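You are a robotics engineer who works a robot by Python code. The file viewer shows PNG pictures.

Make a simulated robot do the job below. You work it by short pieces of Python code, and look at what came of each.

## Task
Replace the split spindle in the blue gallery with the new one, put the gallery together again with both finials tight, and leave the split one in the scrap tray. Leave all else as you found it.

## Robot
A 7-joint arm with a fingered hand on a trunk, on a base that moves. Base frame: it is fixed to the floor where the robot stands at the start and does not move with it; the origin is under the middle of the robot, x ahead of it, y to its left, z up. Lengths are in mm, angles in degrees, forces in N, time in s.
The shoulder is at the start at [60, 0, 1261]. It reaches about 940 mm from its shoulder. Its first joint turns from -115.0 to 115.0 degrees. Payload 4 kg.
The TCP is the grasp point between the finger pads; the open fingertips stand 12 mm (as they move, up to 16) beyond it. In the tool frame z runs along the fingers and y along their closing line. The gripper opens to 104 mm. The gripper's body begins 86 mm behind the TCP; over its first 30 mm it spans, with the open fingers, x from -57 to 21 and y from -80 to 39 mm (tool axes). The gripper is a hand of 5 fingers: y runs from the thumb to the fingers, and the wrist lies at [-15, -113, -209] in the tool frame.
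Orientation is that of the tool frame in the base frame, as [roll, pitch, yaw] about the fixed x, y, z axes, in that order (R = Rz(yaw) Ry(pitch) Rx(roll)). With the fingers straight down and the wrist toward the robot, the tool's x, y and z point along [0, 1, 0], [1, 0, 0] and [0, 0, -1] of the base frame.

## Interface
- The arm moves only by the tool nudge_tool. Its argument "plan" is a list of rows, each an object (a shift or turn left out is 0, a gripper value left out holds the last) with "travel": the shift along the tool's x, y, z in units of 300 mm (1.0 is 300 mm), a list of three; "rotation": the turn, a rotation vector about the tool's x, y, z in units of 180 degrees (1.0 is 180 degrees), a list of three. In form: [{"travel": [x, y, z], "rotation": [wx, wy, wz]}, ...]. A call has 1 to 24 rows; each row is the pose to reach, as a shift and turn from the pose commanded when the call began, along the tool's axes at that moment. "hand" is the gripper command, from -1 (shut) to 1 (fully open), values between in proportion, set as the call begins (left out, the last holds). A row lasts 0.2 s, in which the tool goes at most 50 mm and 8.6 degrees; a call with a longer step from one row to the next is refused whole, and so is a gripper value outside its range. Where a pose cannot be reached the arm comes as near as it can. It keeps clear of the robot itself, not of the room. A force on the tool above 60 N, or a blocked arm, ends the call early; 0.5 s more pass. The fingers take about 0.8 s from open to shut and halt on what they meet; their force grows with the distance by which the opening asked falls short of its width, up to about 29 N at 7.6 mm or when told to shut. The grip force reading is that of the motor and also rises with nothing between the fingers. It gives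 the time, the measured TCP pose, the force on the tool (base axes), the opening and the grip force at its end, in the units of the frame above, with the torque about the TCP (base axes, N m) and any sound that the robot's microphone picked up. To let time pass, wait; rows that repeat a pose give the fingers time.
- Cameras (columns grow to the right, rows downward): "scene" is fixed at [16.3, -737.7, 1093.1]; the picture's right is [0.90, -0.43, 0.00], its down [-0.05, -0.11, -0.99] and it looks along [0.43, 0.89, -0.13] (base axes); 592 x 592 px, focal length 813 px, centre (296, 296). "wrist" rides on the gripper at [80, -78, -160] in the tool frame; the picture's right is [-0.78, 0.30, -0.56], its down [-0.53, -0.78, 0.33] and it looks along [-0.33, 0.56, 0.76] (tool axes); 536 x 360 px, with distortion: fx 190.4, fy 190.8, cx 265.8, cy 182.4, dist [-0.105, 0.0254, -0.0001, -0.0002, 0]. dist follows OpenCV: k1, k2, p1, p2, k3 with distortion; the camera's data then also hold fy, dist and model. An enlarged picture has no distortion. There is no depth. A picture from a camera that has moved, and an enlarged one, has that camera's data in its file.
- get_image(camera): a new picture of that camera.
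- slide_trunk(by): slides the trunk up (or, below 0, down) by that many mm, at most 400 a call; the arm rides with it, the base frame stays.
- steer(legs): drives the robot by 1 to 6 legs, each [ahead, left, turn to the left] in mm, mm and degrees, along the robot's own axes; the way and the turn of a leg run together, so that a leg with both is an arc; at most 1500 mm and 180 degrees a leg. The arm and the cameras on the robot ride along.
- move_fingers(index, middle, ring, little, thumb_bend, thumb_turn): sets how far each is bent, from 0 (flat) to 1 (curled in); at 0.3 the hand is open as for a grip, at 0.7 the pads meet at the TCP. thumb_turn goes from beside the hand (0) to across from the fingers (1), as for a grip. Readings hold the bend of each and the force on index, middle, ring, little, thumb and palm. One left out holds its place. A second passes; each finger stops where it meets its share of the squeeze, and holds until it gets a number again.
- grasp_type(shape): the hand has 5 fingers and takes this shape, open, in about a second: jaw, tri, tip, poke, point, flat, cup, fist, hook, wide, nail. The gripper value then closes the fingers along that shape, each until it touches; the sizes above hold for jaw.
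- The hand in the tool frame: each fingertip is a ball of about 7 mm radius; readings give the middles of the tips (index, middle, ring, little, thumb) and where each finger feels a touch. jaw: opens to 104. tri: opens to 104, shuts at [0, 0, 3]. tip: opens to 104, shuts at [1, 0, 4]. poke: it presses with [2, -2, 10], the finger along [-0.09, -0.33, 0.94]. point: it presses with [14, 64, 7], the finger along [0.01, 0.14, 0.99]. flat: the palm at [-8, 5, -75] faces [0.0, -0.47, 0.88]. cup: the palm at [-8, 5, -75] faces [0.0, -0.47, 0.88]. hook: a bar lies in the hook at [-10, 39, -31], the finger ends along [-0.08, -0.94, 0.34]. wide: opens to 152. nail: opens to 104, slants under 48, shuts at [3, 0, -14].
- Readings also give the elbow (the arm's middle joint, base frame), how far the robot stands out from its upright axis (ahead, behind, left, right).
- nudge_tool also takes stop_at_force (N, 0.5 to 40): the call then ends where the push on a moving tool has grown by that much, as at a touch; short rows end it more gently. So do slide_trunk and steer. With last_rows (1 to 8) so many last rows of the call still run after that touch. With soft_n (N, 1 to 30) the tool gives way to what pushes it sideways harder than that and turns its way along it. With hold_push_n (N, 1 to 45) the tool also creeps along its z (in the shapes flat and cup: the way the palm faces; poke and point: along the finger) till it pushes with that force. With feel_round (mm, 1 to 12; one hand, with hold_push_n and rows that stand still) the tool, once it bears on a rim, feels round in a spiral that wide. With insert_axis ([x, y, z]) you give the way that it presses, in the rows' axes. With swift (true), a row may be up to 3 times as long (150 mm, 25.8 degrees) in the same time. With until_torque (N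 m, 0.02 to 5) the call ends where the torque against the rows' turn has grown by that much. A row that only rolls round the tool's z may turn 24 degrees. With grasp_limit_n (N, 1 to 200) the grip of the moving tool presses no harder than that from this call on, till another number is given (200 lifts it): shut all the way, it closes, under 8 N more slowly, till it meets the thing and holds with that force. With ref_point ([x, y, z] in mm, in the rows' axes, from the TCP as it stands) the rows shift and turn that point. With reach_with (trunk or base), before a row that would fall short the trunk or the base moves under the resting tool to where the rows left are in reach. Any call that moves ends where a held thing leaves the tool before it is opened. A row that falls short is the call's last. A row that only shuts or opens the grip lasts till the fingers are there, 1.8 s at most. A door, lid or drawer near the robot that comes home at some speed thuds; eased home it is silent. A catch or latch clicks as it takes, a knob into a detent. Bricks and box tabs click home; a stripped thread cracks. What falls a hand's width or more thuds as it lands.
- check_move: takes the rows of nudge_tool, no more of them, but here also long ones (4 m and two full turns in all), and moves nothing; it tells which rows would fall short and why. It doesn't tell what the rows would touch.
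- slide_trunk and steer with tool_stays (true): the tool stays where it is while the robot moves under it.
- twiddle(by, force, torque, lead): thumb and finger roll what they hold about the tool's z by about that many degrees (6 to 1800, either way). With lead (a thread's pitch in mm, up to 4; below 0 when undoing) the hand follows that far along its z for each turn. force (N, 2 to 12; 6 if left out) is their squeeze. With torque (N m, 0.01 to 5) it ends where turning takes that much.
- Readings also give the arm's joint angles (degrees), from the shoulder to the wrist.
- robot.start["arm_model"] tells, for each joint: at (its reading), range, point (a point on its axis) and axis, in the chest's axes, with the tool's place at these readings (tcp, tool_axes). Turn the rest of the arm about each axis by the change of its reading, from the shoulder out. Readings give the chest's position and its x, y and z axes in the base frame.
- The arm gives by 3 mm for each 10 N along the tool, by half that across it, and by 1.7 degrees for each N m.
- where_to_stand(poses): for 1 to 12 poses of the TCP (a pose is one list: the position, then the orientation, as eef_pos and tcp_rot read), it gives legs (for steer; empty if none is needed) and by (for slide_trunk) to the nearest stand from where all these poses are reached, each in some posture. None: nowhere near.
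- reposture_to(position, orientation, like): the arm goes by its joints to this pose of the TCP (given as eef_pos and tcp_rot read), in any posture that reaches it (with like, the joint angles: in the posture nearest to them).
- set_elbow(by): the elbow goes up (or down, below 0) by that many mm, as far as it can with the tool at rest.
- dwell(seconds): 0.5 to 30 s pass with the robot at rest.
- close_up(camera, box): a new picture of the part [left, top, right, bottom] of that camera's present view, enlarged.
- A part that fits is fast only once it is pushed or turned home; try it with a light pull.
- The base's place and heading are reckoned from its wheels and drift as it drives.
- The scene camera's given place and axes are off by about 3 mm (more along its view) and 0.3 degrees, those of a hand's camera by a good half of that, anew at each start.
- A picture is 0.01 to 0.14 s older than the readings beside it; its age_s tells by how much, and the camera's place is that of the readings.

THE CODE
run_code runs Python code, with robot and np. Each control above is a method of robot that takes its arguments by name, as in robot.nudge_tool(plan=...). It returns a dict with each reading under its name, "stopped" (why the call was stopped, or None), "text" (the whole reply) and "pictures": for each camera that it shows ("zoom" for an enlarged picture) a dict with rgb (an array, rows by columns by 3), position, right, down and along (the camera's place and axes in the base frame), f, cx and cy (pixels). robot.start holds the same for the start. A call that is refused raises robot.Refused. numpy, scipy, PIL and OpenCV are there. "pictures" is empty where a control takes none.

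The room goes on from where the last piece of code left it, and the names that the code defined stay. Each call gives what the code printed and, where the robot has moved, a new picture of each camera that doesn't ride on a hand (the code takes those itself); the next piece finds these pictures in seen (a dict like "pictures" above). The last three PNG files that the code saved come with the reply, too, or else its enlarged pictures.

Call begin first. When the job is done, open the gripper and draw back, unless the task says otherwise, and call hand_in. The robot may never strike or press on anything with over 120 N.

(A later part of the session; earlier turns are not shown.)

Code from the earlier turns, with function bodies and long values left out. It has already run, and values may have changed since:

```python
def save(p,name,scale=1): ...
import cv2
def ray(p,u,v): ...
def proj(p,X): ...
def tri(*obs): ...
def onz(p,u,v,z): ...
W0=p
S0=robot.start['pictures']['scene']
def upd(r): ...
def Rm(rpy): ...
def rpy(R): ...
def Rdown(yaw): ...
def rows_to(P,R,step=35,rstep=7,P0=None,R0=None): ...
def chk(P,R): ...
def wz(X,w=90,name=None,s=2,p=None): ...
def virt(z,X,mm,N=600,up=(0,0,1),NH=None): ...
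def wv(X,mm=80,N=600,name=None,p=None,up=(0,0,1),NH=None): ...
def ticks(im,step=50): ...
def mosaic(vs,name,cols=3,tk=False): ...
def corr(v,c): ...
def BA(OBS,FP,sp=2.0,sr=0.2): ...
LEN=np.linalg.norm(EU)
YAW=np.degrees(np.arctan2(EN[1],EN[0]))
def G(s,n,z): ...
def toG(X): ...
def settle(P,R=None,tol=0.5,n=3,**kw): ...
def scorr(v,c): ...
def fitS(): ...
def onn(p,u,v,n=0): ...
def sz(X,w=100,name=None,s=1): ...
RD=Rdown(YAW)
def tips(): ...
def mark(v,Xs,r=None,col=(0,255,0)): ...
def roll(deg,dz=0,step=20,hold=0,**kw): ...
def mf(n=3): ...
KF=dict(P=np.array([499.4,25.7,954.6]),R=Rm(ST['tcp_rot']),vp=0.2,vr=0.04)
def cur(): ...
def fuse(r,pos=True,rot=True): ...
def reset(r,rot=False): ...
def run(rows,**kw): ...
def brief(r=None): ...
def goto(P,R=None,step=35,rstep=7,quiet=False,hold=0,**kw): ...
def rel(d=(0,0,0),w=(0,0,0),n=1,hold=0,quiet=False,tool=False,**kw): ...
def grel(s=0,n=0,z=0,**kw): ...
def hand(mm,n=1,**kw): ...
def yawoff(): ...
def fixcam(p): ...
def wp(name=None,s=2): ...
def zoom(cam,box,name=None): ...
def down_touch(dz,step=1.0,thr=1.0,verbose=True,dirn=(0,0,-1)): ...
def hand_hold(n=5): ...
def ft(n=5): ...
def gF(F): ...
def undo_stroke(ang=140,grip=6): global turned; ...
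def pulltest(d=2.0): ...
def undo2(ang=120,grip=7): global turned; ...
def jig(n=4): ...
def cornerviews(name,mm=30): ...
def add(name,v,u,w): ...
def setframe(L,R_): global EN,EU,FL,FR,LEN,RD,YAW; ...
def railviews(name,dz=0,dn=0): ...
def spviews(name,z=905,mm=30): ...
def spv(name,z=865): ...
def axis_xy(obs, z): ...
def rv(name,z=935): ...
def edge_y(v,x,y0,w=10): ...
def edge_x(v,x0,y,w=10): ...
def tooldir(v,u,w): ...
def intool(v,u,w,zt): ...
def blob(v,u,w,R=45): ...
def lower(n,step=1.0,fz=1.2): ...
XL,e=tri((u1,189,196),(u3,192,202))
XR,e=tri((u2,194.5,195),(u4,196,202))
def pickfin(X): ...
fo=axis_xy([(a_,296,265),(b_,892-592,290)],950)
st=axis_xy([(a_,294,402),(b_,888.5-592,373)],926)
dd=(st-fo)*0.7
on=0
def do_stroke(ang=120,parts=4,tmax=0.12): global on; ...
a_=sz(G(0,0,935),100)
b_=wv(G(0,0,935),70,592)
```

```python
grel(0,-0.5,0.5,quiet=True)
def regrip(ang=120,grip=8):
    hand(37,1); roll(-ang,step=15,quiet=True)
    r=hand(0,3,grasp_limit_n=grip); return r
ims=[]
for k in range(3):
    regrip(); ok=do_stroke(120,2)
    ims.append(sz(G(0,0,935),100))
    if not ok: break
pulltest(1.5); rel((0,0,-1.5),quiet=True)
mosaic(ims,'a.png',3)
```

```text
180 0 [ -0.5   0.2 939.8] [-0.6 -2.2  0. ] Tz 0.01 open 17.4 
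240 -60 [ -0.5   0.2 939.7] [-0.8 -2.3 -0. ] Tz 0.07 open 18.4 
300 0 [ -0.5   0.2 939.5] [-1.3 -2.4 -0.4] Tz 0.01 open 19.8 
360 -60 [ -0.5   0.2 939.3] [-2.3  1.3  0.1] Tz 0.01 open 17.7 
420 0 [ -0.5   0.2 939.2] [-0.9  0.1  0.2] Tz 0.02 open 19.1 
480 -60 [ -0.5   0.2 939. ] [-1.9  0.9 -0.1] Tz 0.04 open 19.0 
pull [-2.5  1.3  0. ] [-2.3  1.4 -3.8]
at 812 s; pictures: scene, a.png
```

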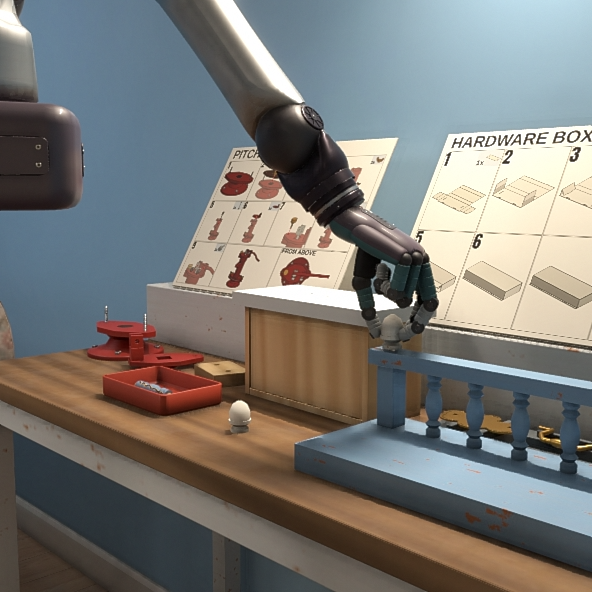

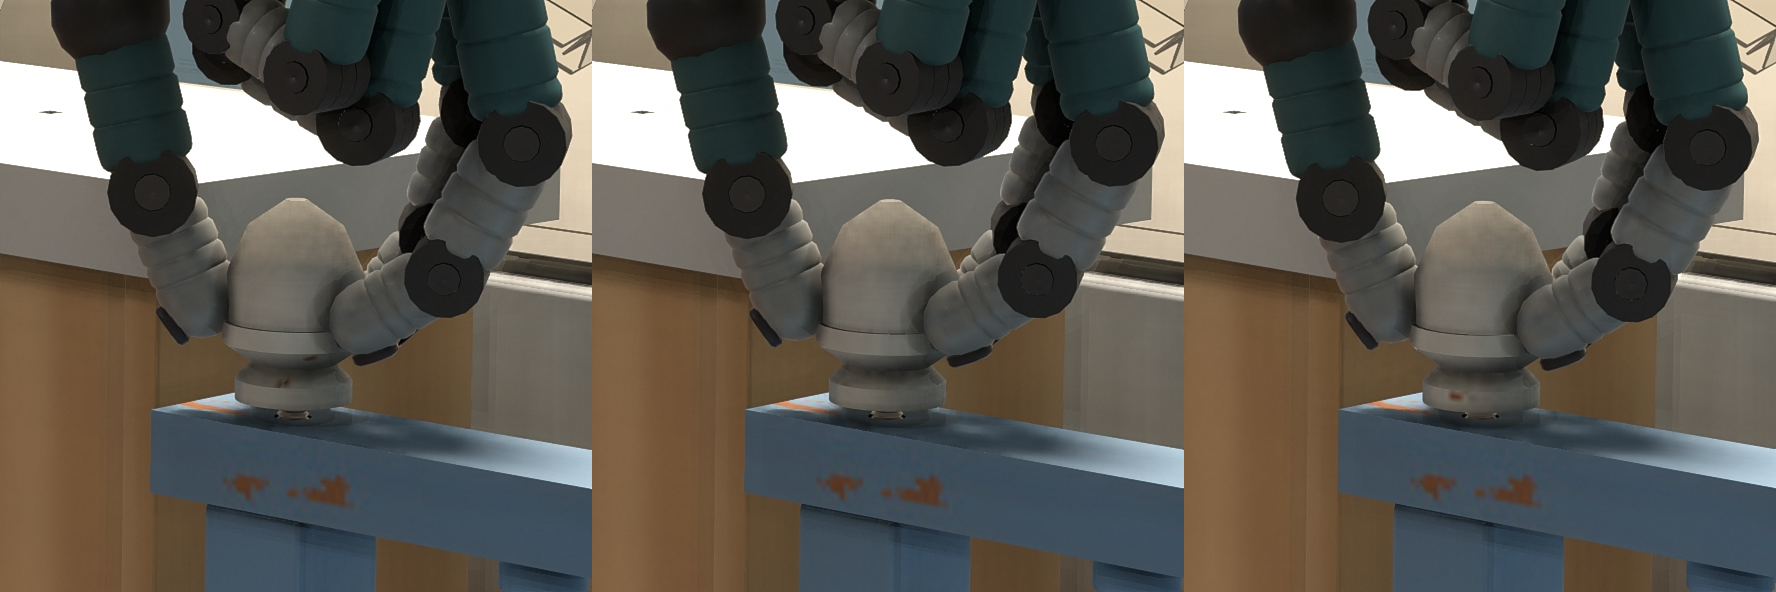

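```python
grel(-0.7,0,0,quiet=True)
LOG=[]
def do_stroke(ang=120,parts=4,tmax=0.10,verbose=False):
    global on
    Fs=[];Ts=[];ok=True
    for i in range(parts):
        r=roll(ang/parts,dz=ang/parts/360,step=6,hold=3,quiet=True); on+=ang/parts
        F=gF(np.array(r['mean force'])); tz=r['ft_torque'][2]
        if tz>0.06: tz=np.mean([tz]+[hand_hold(1)['ft_torque'][2] for _ in range(3)])
        Fs.append(F);Ts.append(round(float(tz),2))
        if r['stopped'] or abs(tz)>tmax: ok=False; break
    Fm=np.mean(Fs,0); print(int(on),round(yawoff()),toG(KF['P']),'Fmean',Fm,'Tz',Ts,'open',r['opening'],r['stopped'] or '')
    return ok,Fm
ims=[]
for k in range(9):
    hand(37,1)
    if k: grel(*np.clip(0.25*Fm[:2],-0.5,0.5),0,quiet=True)
    roll(-120,step=15,quiet=True); hand(0,3,grasp_limit_n=8)
    ok,Fm=do_stroke(120,4)
    ims.append(sz(G(0,0,935),100)['rgb'][250:500,150:450])
    if not ok: break
mosaic(ims,'a.png',3)
```

```text
600 -60 [ -1.6  -0.3 937.7] Fmean [ 0.   1.5 -0. ] Tz [0.03, 0.0, 0.05, 0.03] open 18.3 
720 -60 [ -1.6   0.1 937.4] Fmean [ 0.3  2.3 -0. ] Tz [0.03, 0.03, 0.06, 0.05] open 17.4 
840 -60 [ -1.5   0.6 937. ] Fmean [ 1.6  1.8 -0.1] Tz [0.05, 0.06, 0.06, 0.01] open 18.1 
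960 -60 [ -1.1   1.  936.7] Fmean [ 0.4 -0.4  0. ] Tz [0.03, -0.01, 0.01, 0.04] open 17.5 
1080 -60 [ -1.    0.9 936.4] Fmean [ 1.9 -1.7 -0.1] Tz [0.0, 0.01, 0.03, 0.02] open 17.7 
1200 -60 [ -0.5   0.5 936. ] Fmean [ 2.4 -1.6  0.1] Tz [0.02, 0.03, 0.03, 0.04] open 20.2 
1320 -60 [ -0.    0.1 935.7] Fmean [ 0.7  1.  -0. ] Tz [0.01, 0.03, 0.02, 0.02] open 16.8 
1440 -60 [  0.1   0.4 935.4] Fmean [-0.4 -0.2 -0.2] Tz [0.03, -0.01, 0.03, 0.0] open 18.1 
1530 -30 [  0.    0.3 935.1] Fmean [-0.3 -2.4  0.1] Tz [0.02, 0.07, 0.12] open 16.5
at 936 s; pictures: scene, a.png
```

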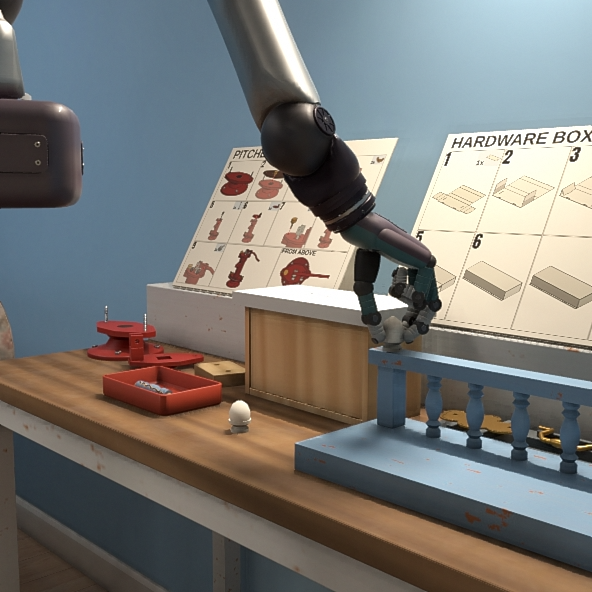

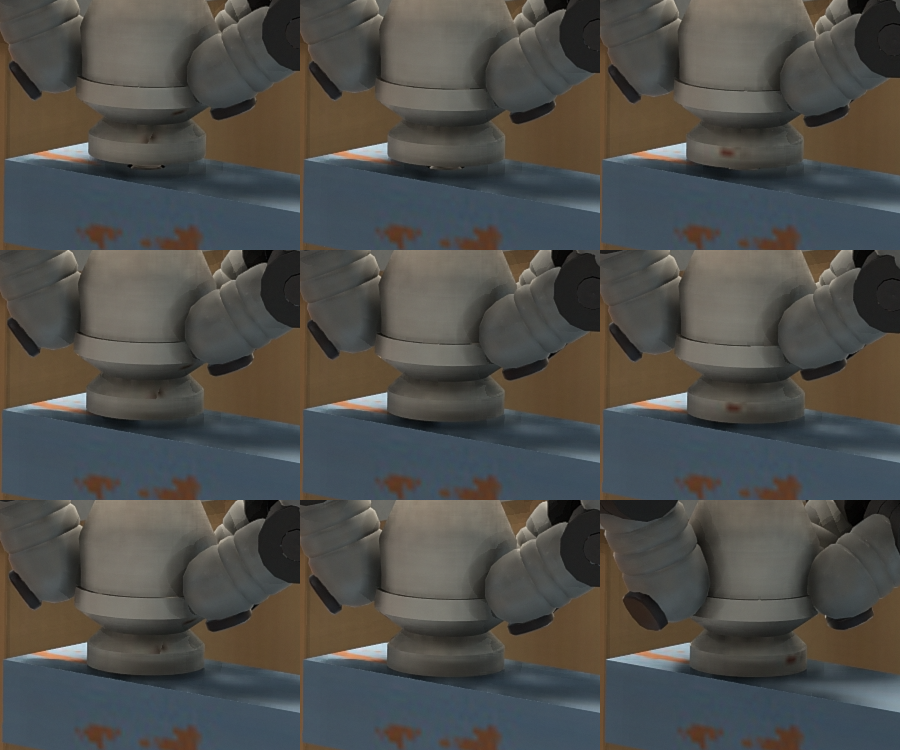

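```python
hand(37,1); grel(0,-0.4,0,quiet=True); roll(-30,step=15,quiet=True)
F0,T0=ft(6); print('zero',np.round(T0,3).tolist())
def chipang():
    z=sz(G(0,0,935),100); im=np.asarray(z['rgb']).astype(float)
    sub=im[402:418,238:356]; red=(sub[...,0]-sub[...,1])/(sub[...,0]+5); prof=red.mean(0); prof=np.clip(prof-np.median(prof)-0.03,0,None)
    x=238+(prof*np.arange(len(prof))).sum()/max(prof.sum(),1e-6)
    return round(x,1),z['rgb'][300:460,200:400]
x,im=chipang(); ims=[im]; print('chip',x)
r=hand(0,4,grasp_limit_n=14); print(r['finger forces'],r['opening'])
for i in range(9):
    roll(5,step=2.5,quiet=True); F,T=ft(5); x,im=chipang(); ims.append(im)
    print(round(yawoff()),gF(F-F0),'Tz',round(T[2]-T0[2],3),'chip',x)
    if T[2]-T0[2]>0.17: break
mosaic(ims,'a.png',5)
```

```text
zero [0.01, 0.002, 0.012]
chip 340.7
[6.5, 4.8, 0.1, 0.1, 10.2, 0.0] 18.5
-5 [ 1.8  1.2 -0.1] Tz 0.042 chip 340.3
-10 [ 2.1  1.  -0.1] Tz 0.102 chip 337.2
-15 [ 3.3 -0.4 -0. ] Tz 0.118 chip 333.1
-20 [ 2.  -2.5  0. ] Tz 0.15 chip 328.9
-25 [ 0.5 -2.4  0. ] Tz 0.168 chip 324.2
-30 [ 1.5 -0.4  0. ] Tz 0.168 chip 321.5
-35 [ 2.6 -0.3  0.1] Tz 0.152 chip 321.2
-40 [ 1.9 -2.6 -0.1] Tz 0.186 chip 320.4
at 972 s; pictures: scene, a.png
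```

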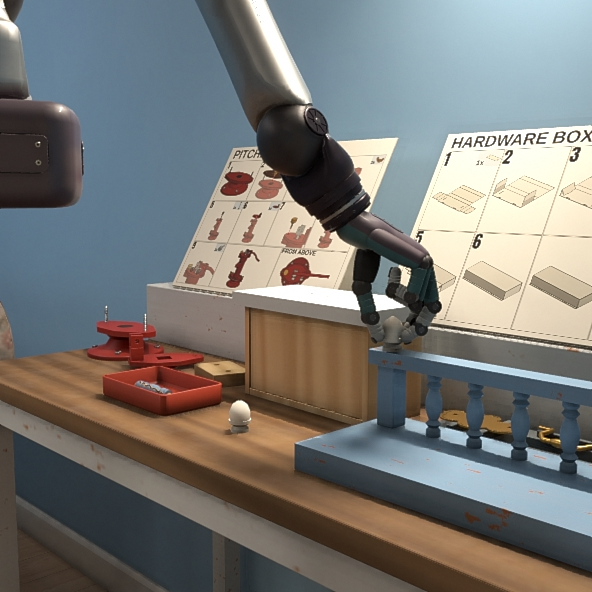

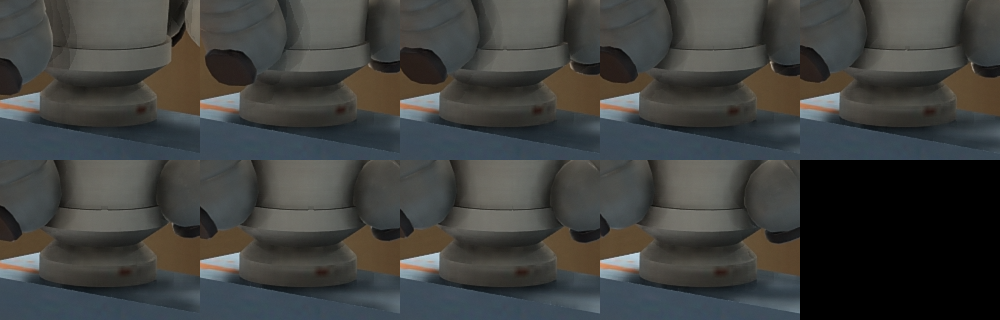

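```python
hand(37,1); roll(-30,step=15,quiet=True)
F0,T0=ft(6)
r=hand(0,4,grasp_limit_n=18); print(r['finger forces'],r['opening'], 'chip',chipang()[0])
for i in range(7):
    roll(-2,step=2,quiet=True); F,T=ft(5); x,im=chipang()
    print(round(yawoff()),gF(F-F0),'Tz',round(T[2]-T0[2],3),'chip',x)
```

```text
[6.2, 4.8, 0.1, 0.0, 10.8, 0.1] 16.7 chip 320.7
-8 [ 0.4 -0.2 -0. ] Tz -0.019 chip 321.0
-6 [2.2 0.7 0.1] Tz -0.043 chip 321.0
-4 [ 3.4 -0.5  0.1] Tz -0.081 chip 321.0
-2 [ 3.1 -0.6  0.2] Tz -0.089 chip 320.8
0 [ 3.8 -0.6  0.1] Tz -0.165 chip 323.4
2 [ 3.2 -0.5  0.1] Tz -0.145 chip 325.6
4 [ 3.8 -0.5 -0. ] Tz -0.145 chip 325.9
at 1003 s; pictures: scene, 1192_zoom.png, 1199_zoom.png, 1206_zoom.png
```

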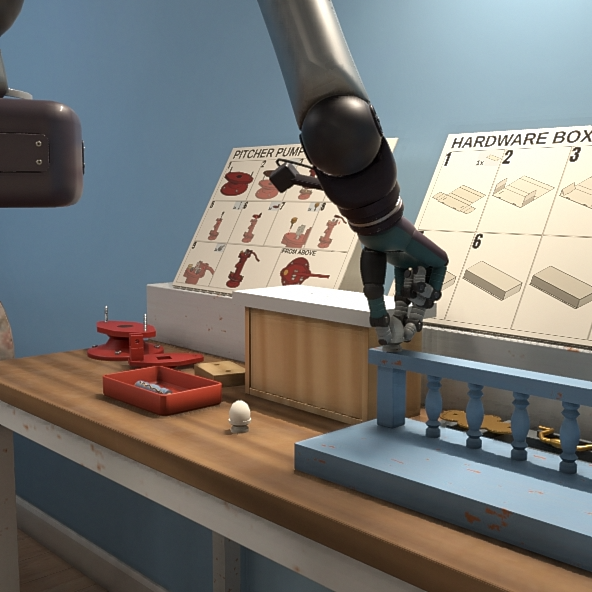

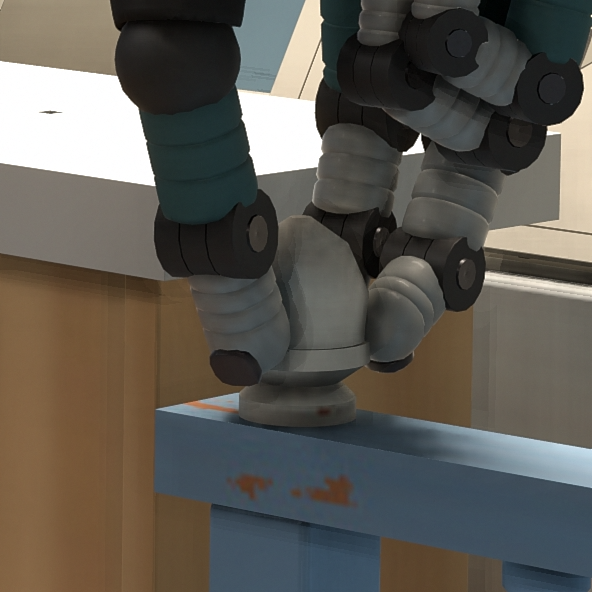

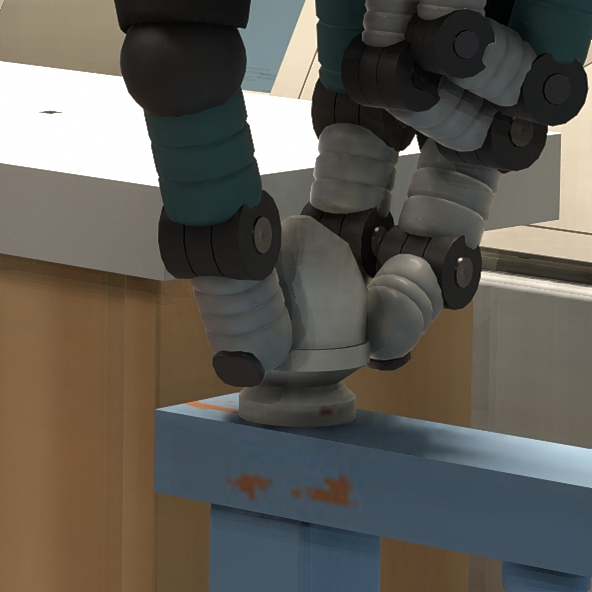

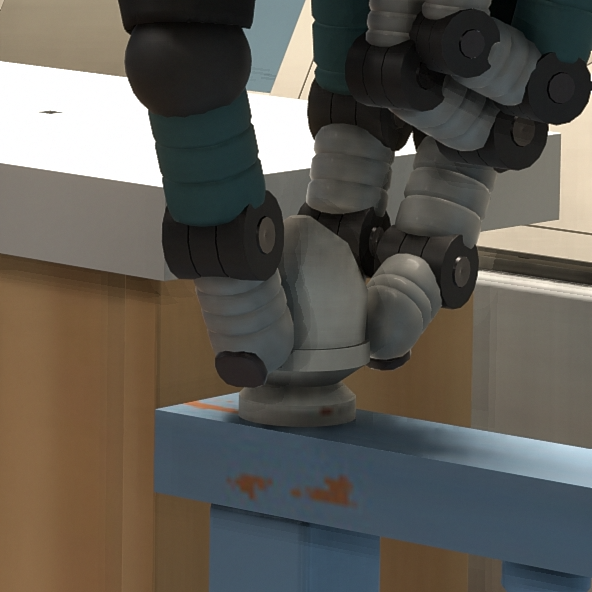

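```python
hand(37,1); grel(0.7,0,0,quiet=True); roll(-16,step=16,quiet=True)
F0,T0=ft(6)
r=hand(0,4,grasp_limit_n=18); print(r['finger forces'],r['opening'], 'chip',chipang()[0])
for i in range(8):
    roll(4,step=2,quiet=True); F,T=ft(5); x,im=chipang()
    print(round(yawoff()),gF(F-F0),'Tz',round(T[2]-T0[2],3),'chip',x)
    if x<319.5 or T[2]-T0[2]>0.22: break
roll(-3,quiet=True)
hand(30,1); hand(44,2)
print('chip',chipang()[0])
rel((0,0,60),n=4,quiet=True)
sz(G(0,0,925),100,'b.png')
goto(XR*[1,1,0]+[0,0,995],RD,step=25,quiet=True)
PV=pickfin(XR)
```

```text
[7.1, 4.5, 0.0, 0.0, 10.5, 0.0] 19.7 chip 325.7
16 [-1.4 -0.8  1.1] Tz 0.087 chip 325.7
12 [-2.7  0.9  0.2] Tz 0.143 chip 325.4
8 [-2.3  1.2 -0. ] Tz 0.197 chip 323.3
4 [-2.2  2.5  0.1] Tz 0.173 chip 321.6
0 [-2.2  2.1  0.5] Tz 0.211 chip 319.7
-4 [-1.1 -0.2  1.8] Tz 0.223 chip 318.3
chip 318.3
t 1043.7 G [-174.2  -74.8  823.9] read [-173.7  -74.   823.4] rot [-180.    -0.   108.7] F [0.25, 0.16, -0.22] T [0.01, 0.0, -0.03] open 44.6 gf 0.0 
[[8.2, 15.9, 3.7], [-9.1, 16.1, 3.2], [-25.5, -7.0, -62.6], [-36.3, -6.9, -68.1], [0.1, -17.8, 3.5]] [[5.9, 12.5, 2.2], [-5.5, 12.0, 2.6], None, None, [-0.8, -11.8, 3.7]] 20.3 [3.4, 3.9, 0.0, 0.0, 6.7, 0.0] [0.1, -0.18, 0.11]
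t 1047.2 G [-174.4  -74.7  838.8] read [-175.3  -74.7  838.3] rot [-180.    -0.   108.8] F [-0.15, 0.07, -0.26] T [-0.01, 0.01, -0.05] open 20.3 gf 8.3
at 1047 s; pictures: scene, b.png, a.png
```

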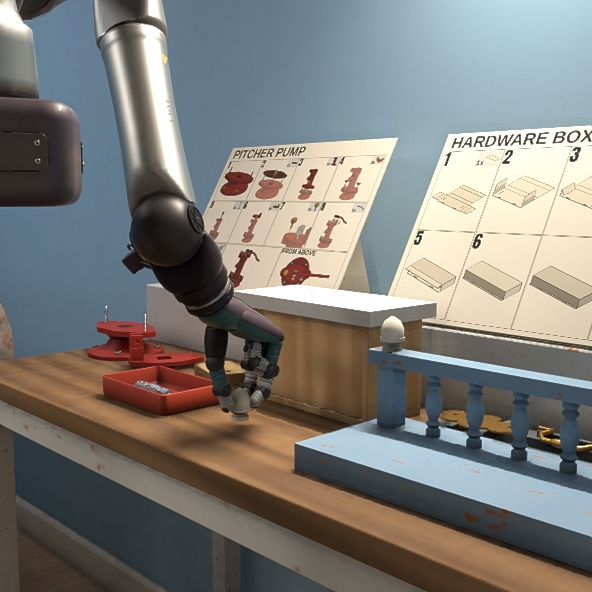

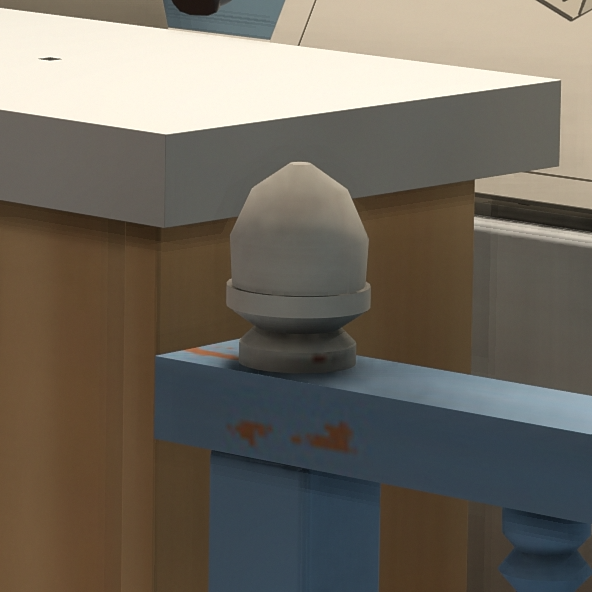

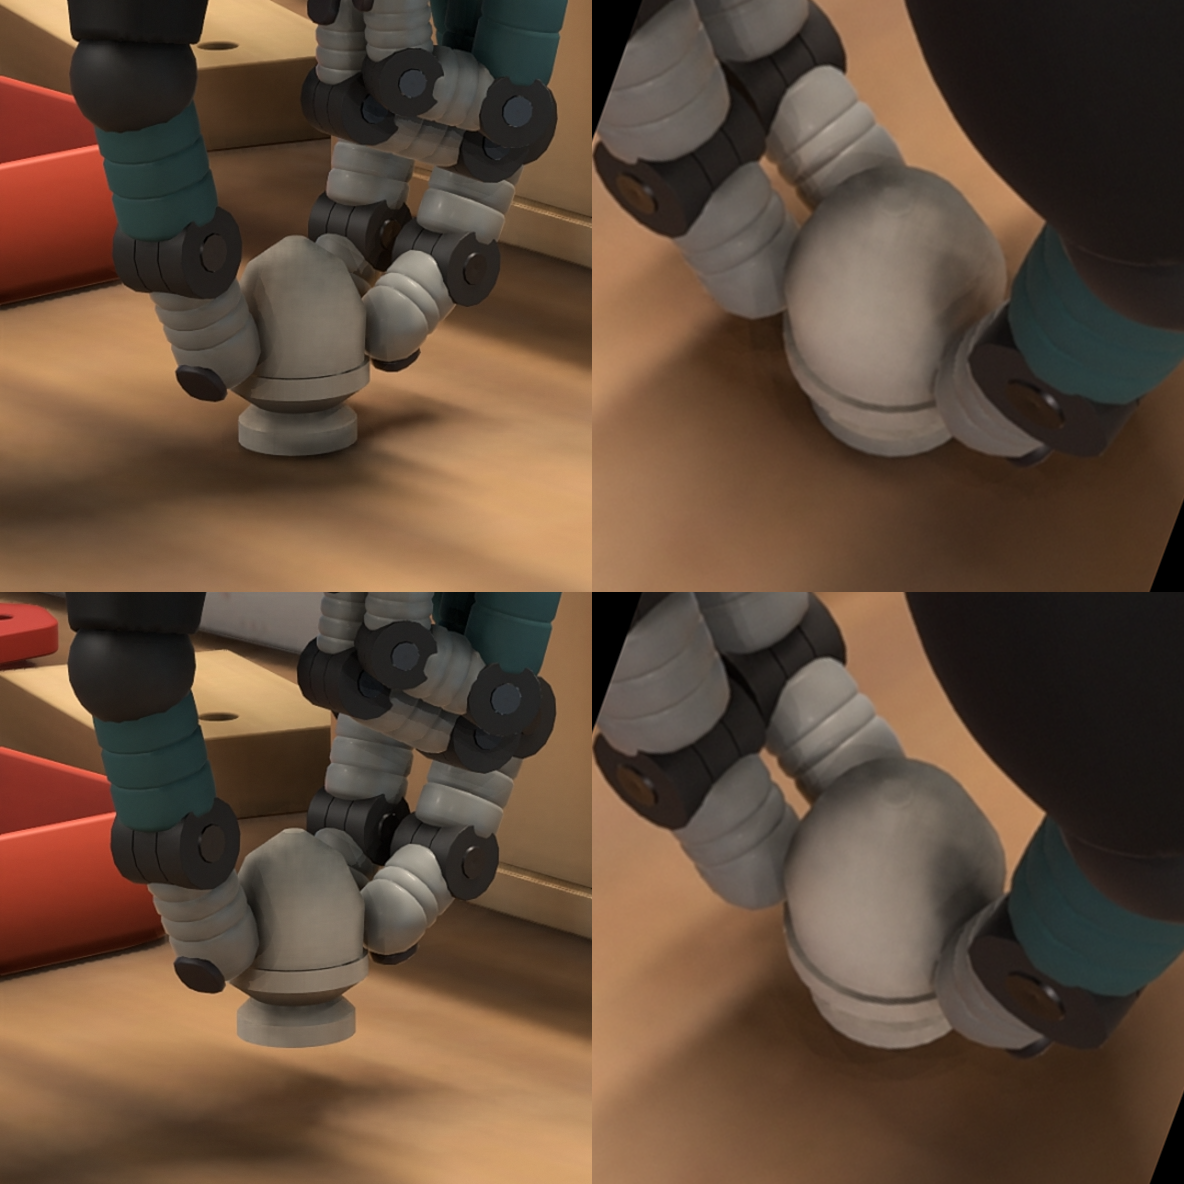

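```python
goto(XR*[1,1,0]+[0,0,1020],RD,step=20,quiet=True)
goto(G(LEN,-60,1020),RD,step=30,quiet=True)
goto(G(LEN,0,1000),Rdown(YAW-30),step=15,quiet=True)
goto(G(LEN,0,980),Rdown(YAW-30),step=8); jig(4); hand_hold(3)
a_=wv(G(LEN,0,945),70,592)
roll(-90,step=10,hold=3); jig(4); hand_hold(3)
b_=wv(G(LEN,0,945),70,592)
mosaic([a_,b_],'a.png',2,True)
```

```text
t 1057.5 G [323.4   0.2 979.5] read [323.5   0.6 978.5] rot [180.    0.1  78.8] F [-0.3, -0.8, -0.9] T [0.03, 0.02, -0.03] open 18.7 gf 8.1 
t 1063.4 G [322.8   0.4 979.1] read [323.1   0.8 978.2] rot [-179.9    0.1  168.8] F [0.05, 0.2, 0.07] T [-0.03, 0.03, 0.0] open 19.6 gf 8.7
at 1067 s; pictures: scene, a.png
```

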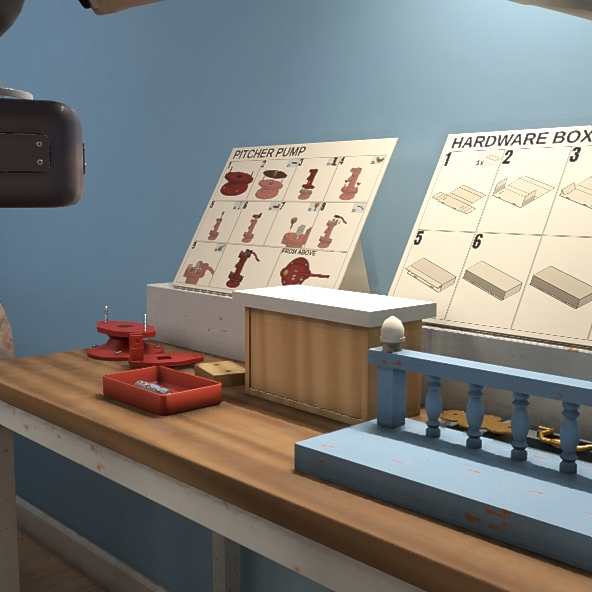

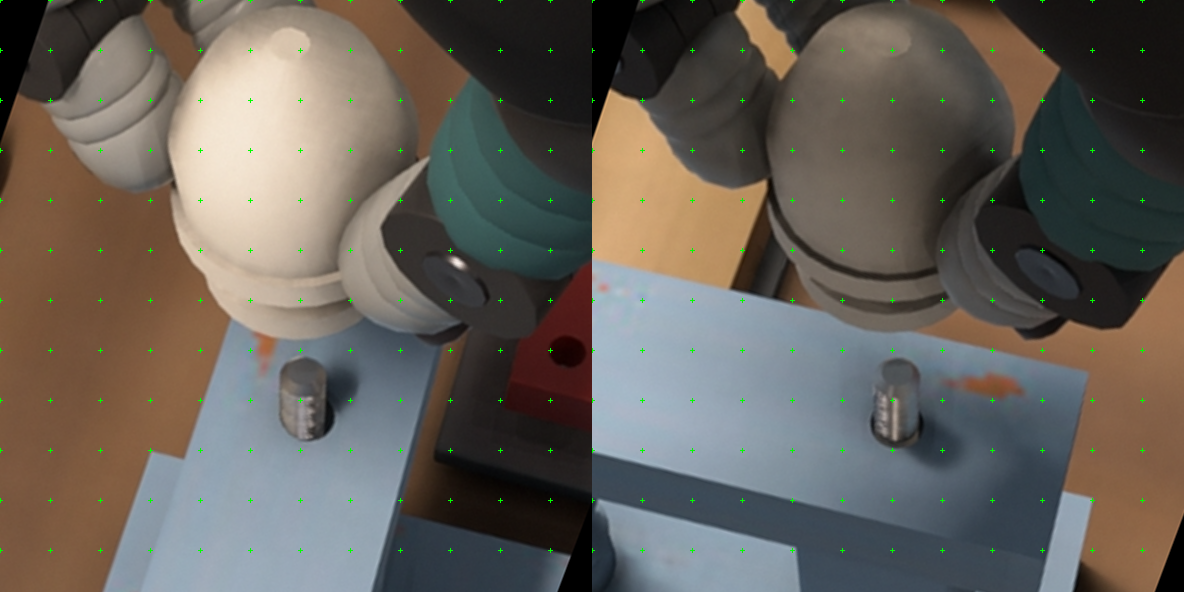

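```python
st,e=tri((a_,302.5,374),(b_,305,375)); print('stud',toG(st),e,toG(onz(b_,305,375,925.5)))
P,R=cur()
# foot: near edge of its bottom circle (radius 11), 25 mm under the TCP
o,d=ray(b_,299,331); edge=onz(b_,299,331,P[2]-24.8); h=d*[1,1,0]; h/=np.linalg.norm(h); foot=edge+11*h
tip=onz(b_,298,41,P[2]+12.5)
print('foot',toG(foot),'tip',toG(tip),'tcp',toG(P))
dd=toG(st)-toG(foot); print(dd)
grel(np.clip(dd[0],-2,2),np.clip(dd[1],-2,2),955-P[2],rows=4,hold=2)
print(down_touch(18,1.0,1.2))
wv(G(LEN,0,935),70,592,'a.png')
```

```text
stud [324.3  -0.2 924.8] [0.576293841780062, 0.5762938417798947] [324.6  -0.  925.5]
foot [323.4   1.6 953.5] tip [323.    2.4 990.8] tcp [322.5   0.7 978.3]
[  0.9  -1.9 -28.7]
t 1068.4 G [323.3  -1.2 955. ] read [322.4  -0.8 954.6] rot [-179.9    0.2  168.7] F [0.38, -0.13, -0.42] T [-0.04, -0.03, 0.03] open 21.5 gf 5.5 
[323.3  -1.2 954. ] [0.15, 0.16, -0.47]
[323.3  -1.2 953. ] [0.01, 0.22, -0.24]
[323.3  -1.2 952. ] [0.12, 0.29, -0.24]
[323.3  -1.2 951. ] [0.02, 0.22, -0.18]
[323.3  -1.2 950. ] [0.39, 0.0, 0.03]
[323.3  -1.2 949. ] [0.02, -0.09, 0.05]
[323.3  -1.2 948. ] [0.28, -0.31, -0.1]
[323.3  -1.2 947. ] [0.12, 0.04, -0.28]
[323.3  -1.2 946. ] [0.23, -0.26, -0.21]
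[323.3  -1.2 945. ] [0.14, -0.29, -0.22]
[323.3  -1.2 944. ] [-0.37, -0.01, 0.03]
[323.3  -1.2 943. ] [0.15, 0.27, -0.16]
[323.3  -1.2 942. ] [1.08, -0.69, -0.75]
[323.3  -1.2 941. ] [0.49, -0.01, 1.23]
True
at 1083 s; pictures: scene, a.png
```

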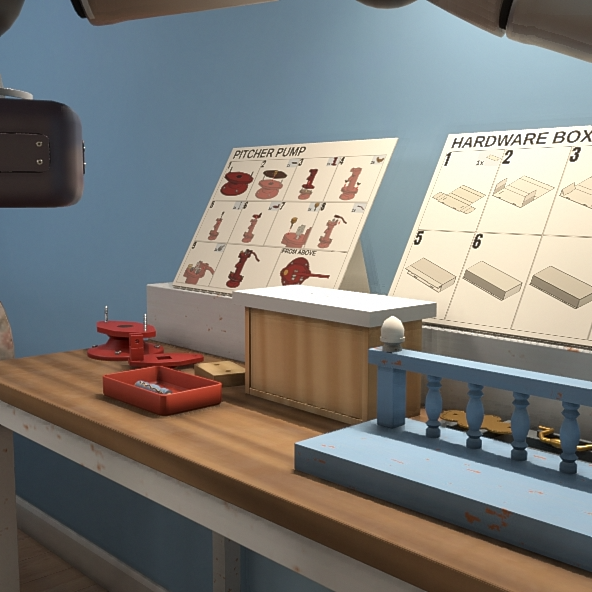

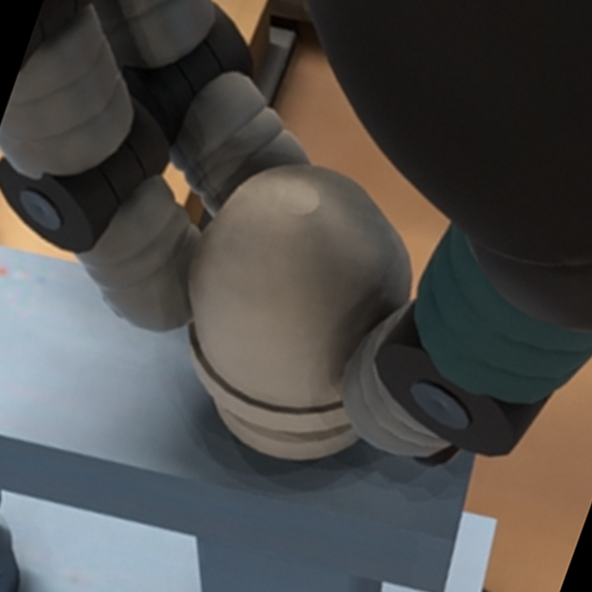

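```python
on=0
grel(0.3,0.3,-0.7,quiet=True)
ok,Fm=do_stroke(120,4)
grel(0,0,0.5,quiet=True)
def more(n,grip=8):
    global ok,Fm
    for k in range(n):
        hand(37,1); grel(*np.clip(0.25*Fm[:2],-0.5,0.5),0,quiet=True)
        roll(-120,step=15,quiet=True); hand(0,3,grasp_limit_n=grip)
        ok,Fm=do_stroke(120,4)
        if not ok: break
if ok: more(3)
pulltest(1.5); rel((0,0,-1.5),quiet=True)
wv(G(LEN,0,935),70,592,'a.png')
```

```text
120 -60 [323.6  -0.9 939.9] Fmean [-0.4  0.4  2.7] Tz [0.02, 0.0, 0.03, 0.05] open 18.7 
240 -60 [323.5  -0.8 940.1] Fmean [-0.2 -1.  -0.1] Tz [0.05, 0.02, 0.02, 0.01] open 19.1 
360 -60 [323.5  -1.  939.8] Fmean [-1.9  1.2  0. ] Tz [0.02, 0.04, 0.03, 0.04] open 19.8 
480 -60 [323.   -0.7 939.4] Fmean [ 0.7  1.8 -0.1] Tz [0.01, 0.05, 0.05, 0.0] open 18.0 
pull [ 1.8  2.  -0. ] [ 2.3  2.  -1.9]
at 1135 s; pictures: scene, a.png
```

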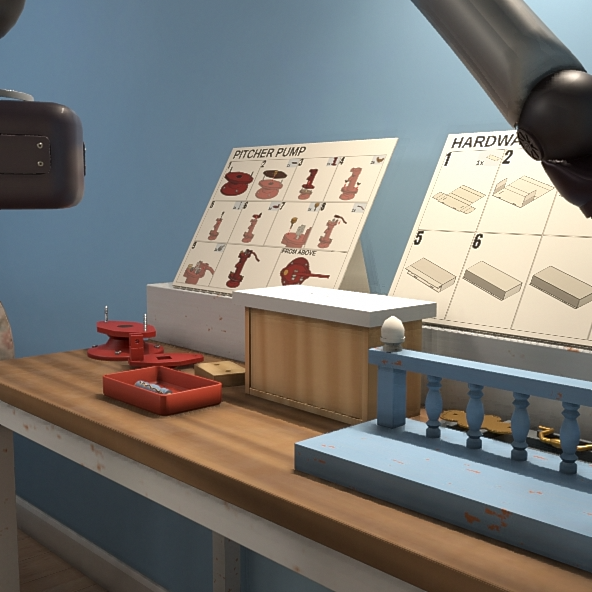

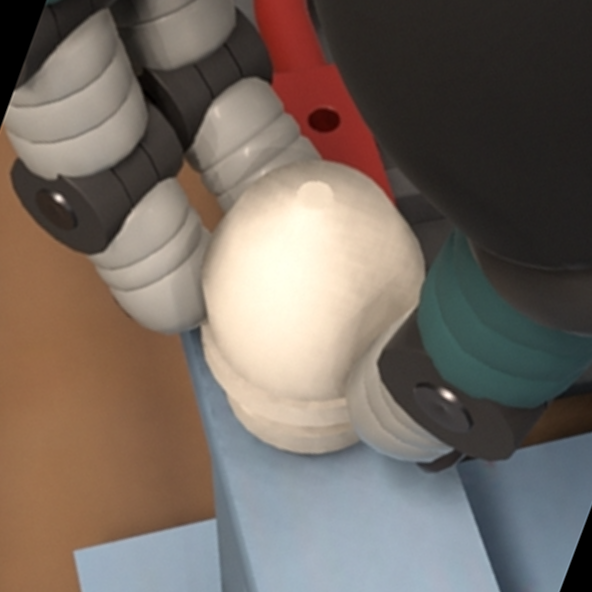

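```python
more(12)
wv(G(LEN,0,930),70,592,'a.png')
```

```text
600 -60 [323.6   0.1 938.8] Fmean [ 0.5 -1.9  0. ] Tz [0.05, 0.0, -0.01, 0.0] open 15.2 
720 -60 [323.7  -0.3 938.5] Fmean [0.1 1.4 0.5] Tz [0.01, -0.01, 0.06, 0.02] open 19.1 
840 -60 [323.7   0.  938.2] Fmean [ 1.4 -0.6 -0.1] Tz [-0.01, -0.01, 0.0, 0.0] open 18.7 
960 -60 [324.1  -0.1 937.8] Fmean [3.2 0.3 0. ] Tz [0.05, 0.04, 0.03, 0.02] open 19.5 
1080 -60 [324.6  -0.1 937.5] Fmean [ 2.7 -1.4  0. ] Tz [0.01, 0.04, -0.01, 0.02] open 17.7 
1200 -60 [325.1  -0.4 937.2] Fmean [-2.7  1.7  0.2] Tz [0.02, 0.01, -0.03, 0.01] open 18.6 
1320 -60 [324.6   0.  936.8] Fmean [ 0.8 -0.9  0.1] Tz [0.04, 0.01, -0.05, 0.04] open 16.3 
1440 -60 [324.8  -0.2 936.5] Fmean [ 0.8 -2.3  0.1] Tz [0.01, -0.01, 0.01, 0.0] open 17.5 
1530 -30 [324.9  -0.7 936.2] Fmean [-3.   0.4 -0.2] Tz [0.05, 0.05, 0.11] open 18.6
at 1261 s; pictures: scene, a.png
```

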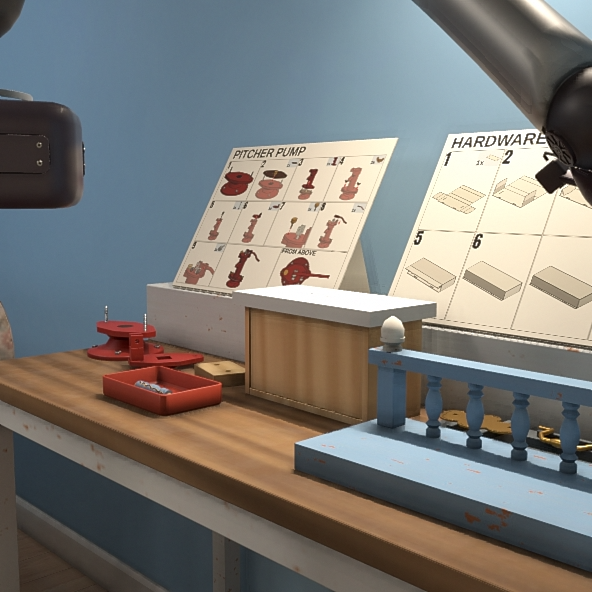

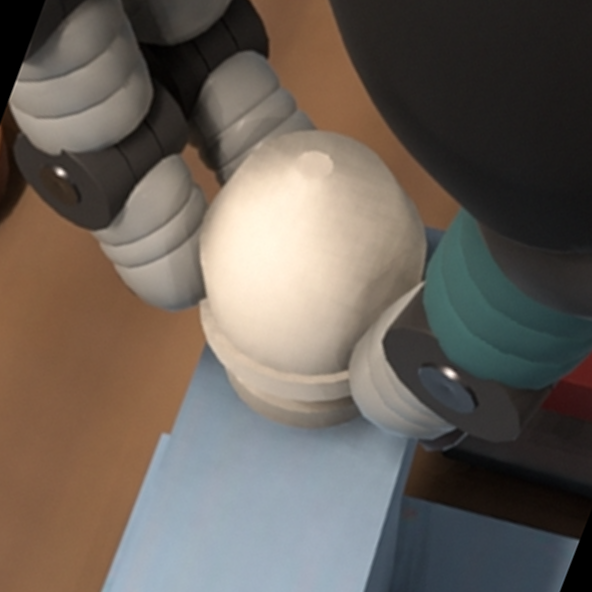

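```python
hand(37,1); grel(-0.6,0.1,-0.7,quiet=True); roll(-55,step=15,quiet=True)
F0,T0=ft(6)
r=hand(0,4,grasp_limit_n=18); print(r['finger forces'],r['opening'])
for i in range(11):
    roll(4,step=2,quiet=True); F,T=ft(5)
    print(round(yawoff()),gF(F-F0),'Tz',round(T[2]-T0[2],3))
    if T[2]-T0[2]>0.205: break
wv(G(LEN,0,930),70,592,'a.png')
```

```text
[7.4, 5.1, 0.0, 0.1, 12.0, 0.0] 16.0
21 [-0.5  0.9  0.2] Tz 0.055
17 [-1.4 -0.2 -0. ] Tz 0.133
13 [-0.3  2.8  0.1] Tz 0.147
9 [ 1.   1.  -0.2] Tz 0.129
5 [0.6 0.1 0.2] Tz 0.169
1 [ 0.5 -0.1  0.1] Tz 0.171
-3 [ 0.4  1.4 -0.1] Tz 0.177
-7 [-2.1  1.6 -0. ] Tz 0.145
-11 [-2.2  1.3  0. ] Tz 0.189
-15 [0.4 0.2 0.1] Tz 0.213
at 1306 s; pictures: scene, a.png
```

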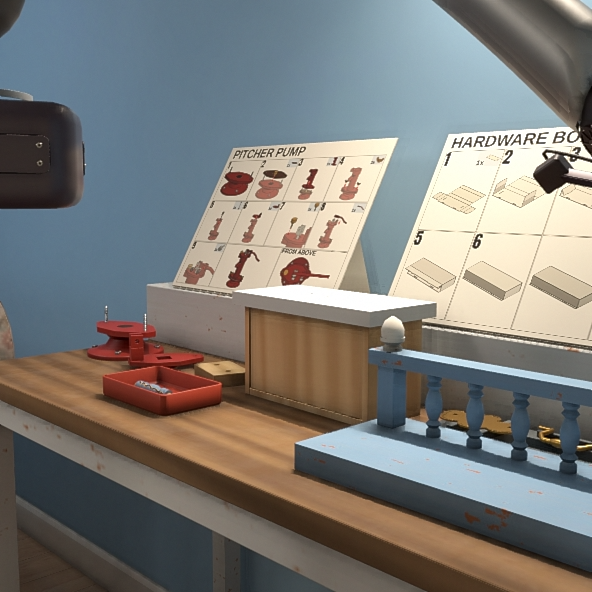

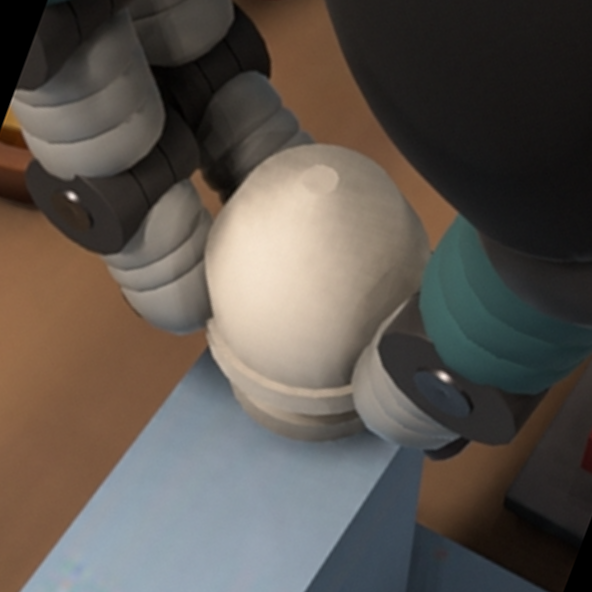

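```python
roll(-4,quiet=True)
hand(30,1); hand(46,2)
rel((0,0,70),n=5,quiet=True)
goto(G(330,-200,1005),RD,step=25,quiet=True)
hand(104,2)
goto(G(340,-230,900),Rdown(YAW+10),step=20); jig(2)
p=wp(); e_=wv(G(LEN,0,915),70,592,p=p); f_=wv(G(240,0,880),200,592,p=p)
goto(G(340,-230,1050),RD,step=25,quiet=True)
goto(np.array(robot.start['eef_pos']),Rm(robot.start['tcp_rot']),step=25)
upd(robot.grasp_type(shape='jaw')); hand(104,2)
g_=sz(G(110,0,880),230); h_=sz(G(-369,-58,820),150)
mosaic([e_,f_,g_,h_],'a.png',2)
Wn=wp(); mosaic([cv2.resize(np.asarray(W0['rgb']).astype(np.uint8),None,fx=1.6,fy=1.6),cv2.resize(np.asarray(Wn['rgb']).astype(np.uint8),None,fx=1.6,fy=1.6)],'b.png',2)
Sn=robot.get_image(camera='scene')['pictures']['scene']; mosaic([S0,Sn],'c.png',2)
```

```text
t 1319.7 G [ 341.1 -230.2  899.2] read [ 342.8 -230.6  898.1] rot [-180.    -0.1  118.7] F [0.6, -0.7, -0.5] T [-0.05, 0.01, 0.01] open 98.1 gf 0.1 
t 1325.3 G [ 278.9 -303.3 1077.7] read [ 278.7 -303.8 1077.8] rot [-179.9   -0.1   89.9] F [0.0, 0.1, -0.8] T [0.02, -0.04, -0.02] open 98.1 gf 0.1
at 1327 s; pictures: scene, a.png, b.png, c.png
```

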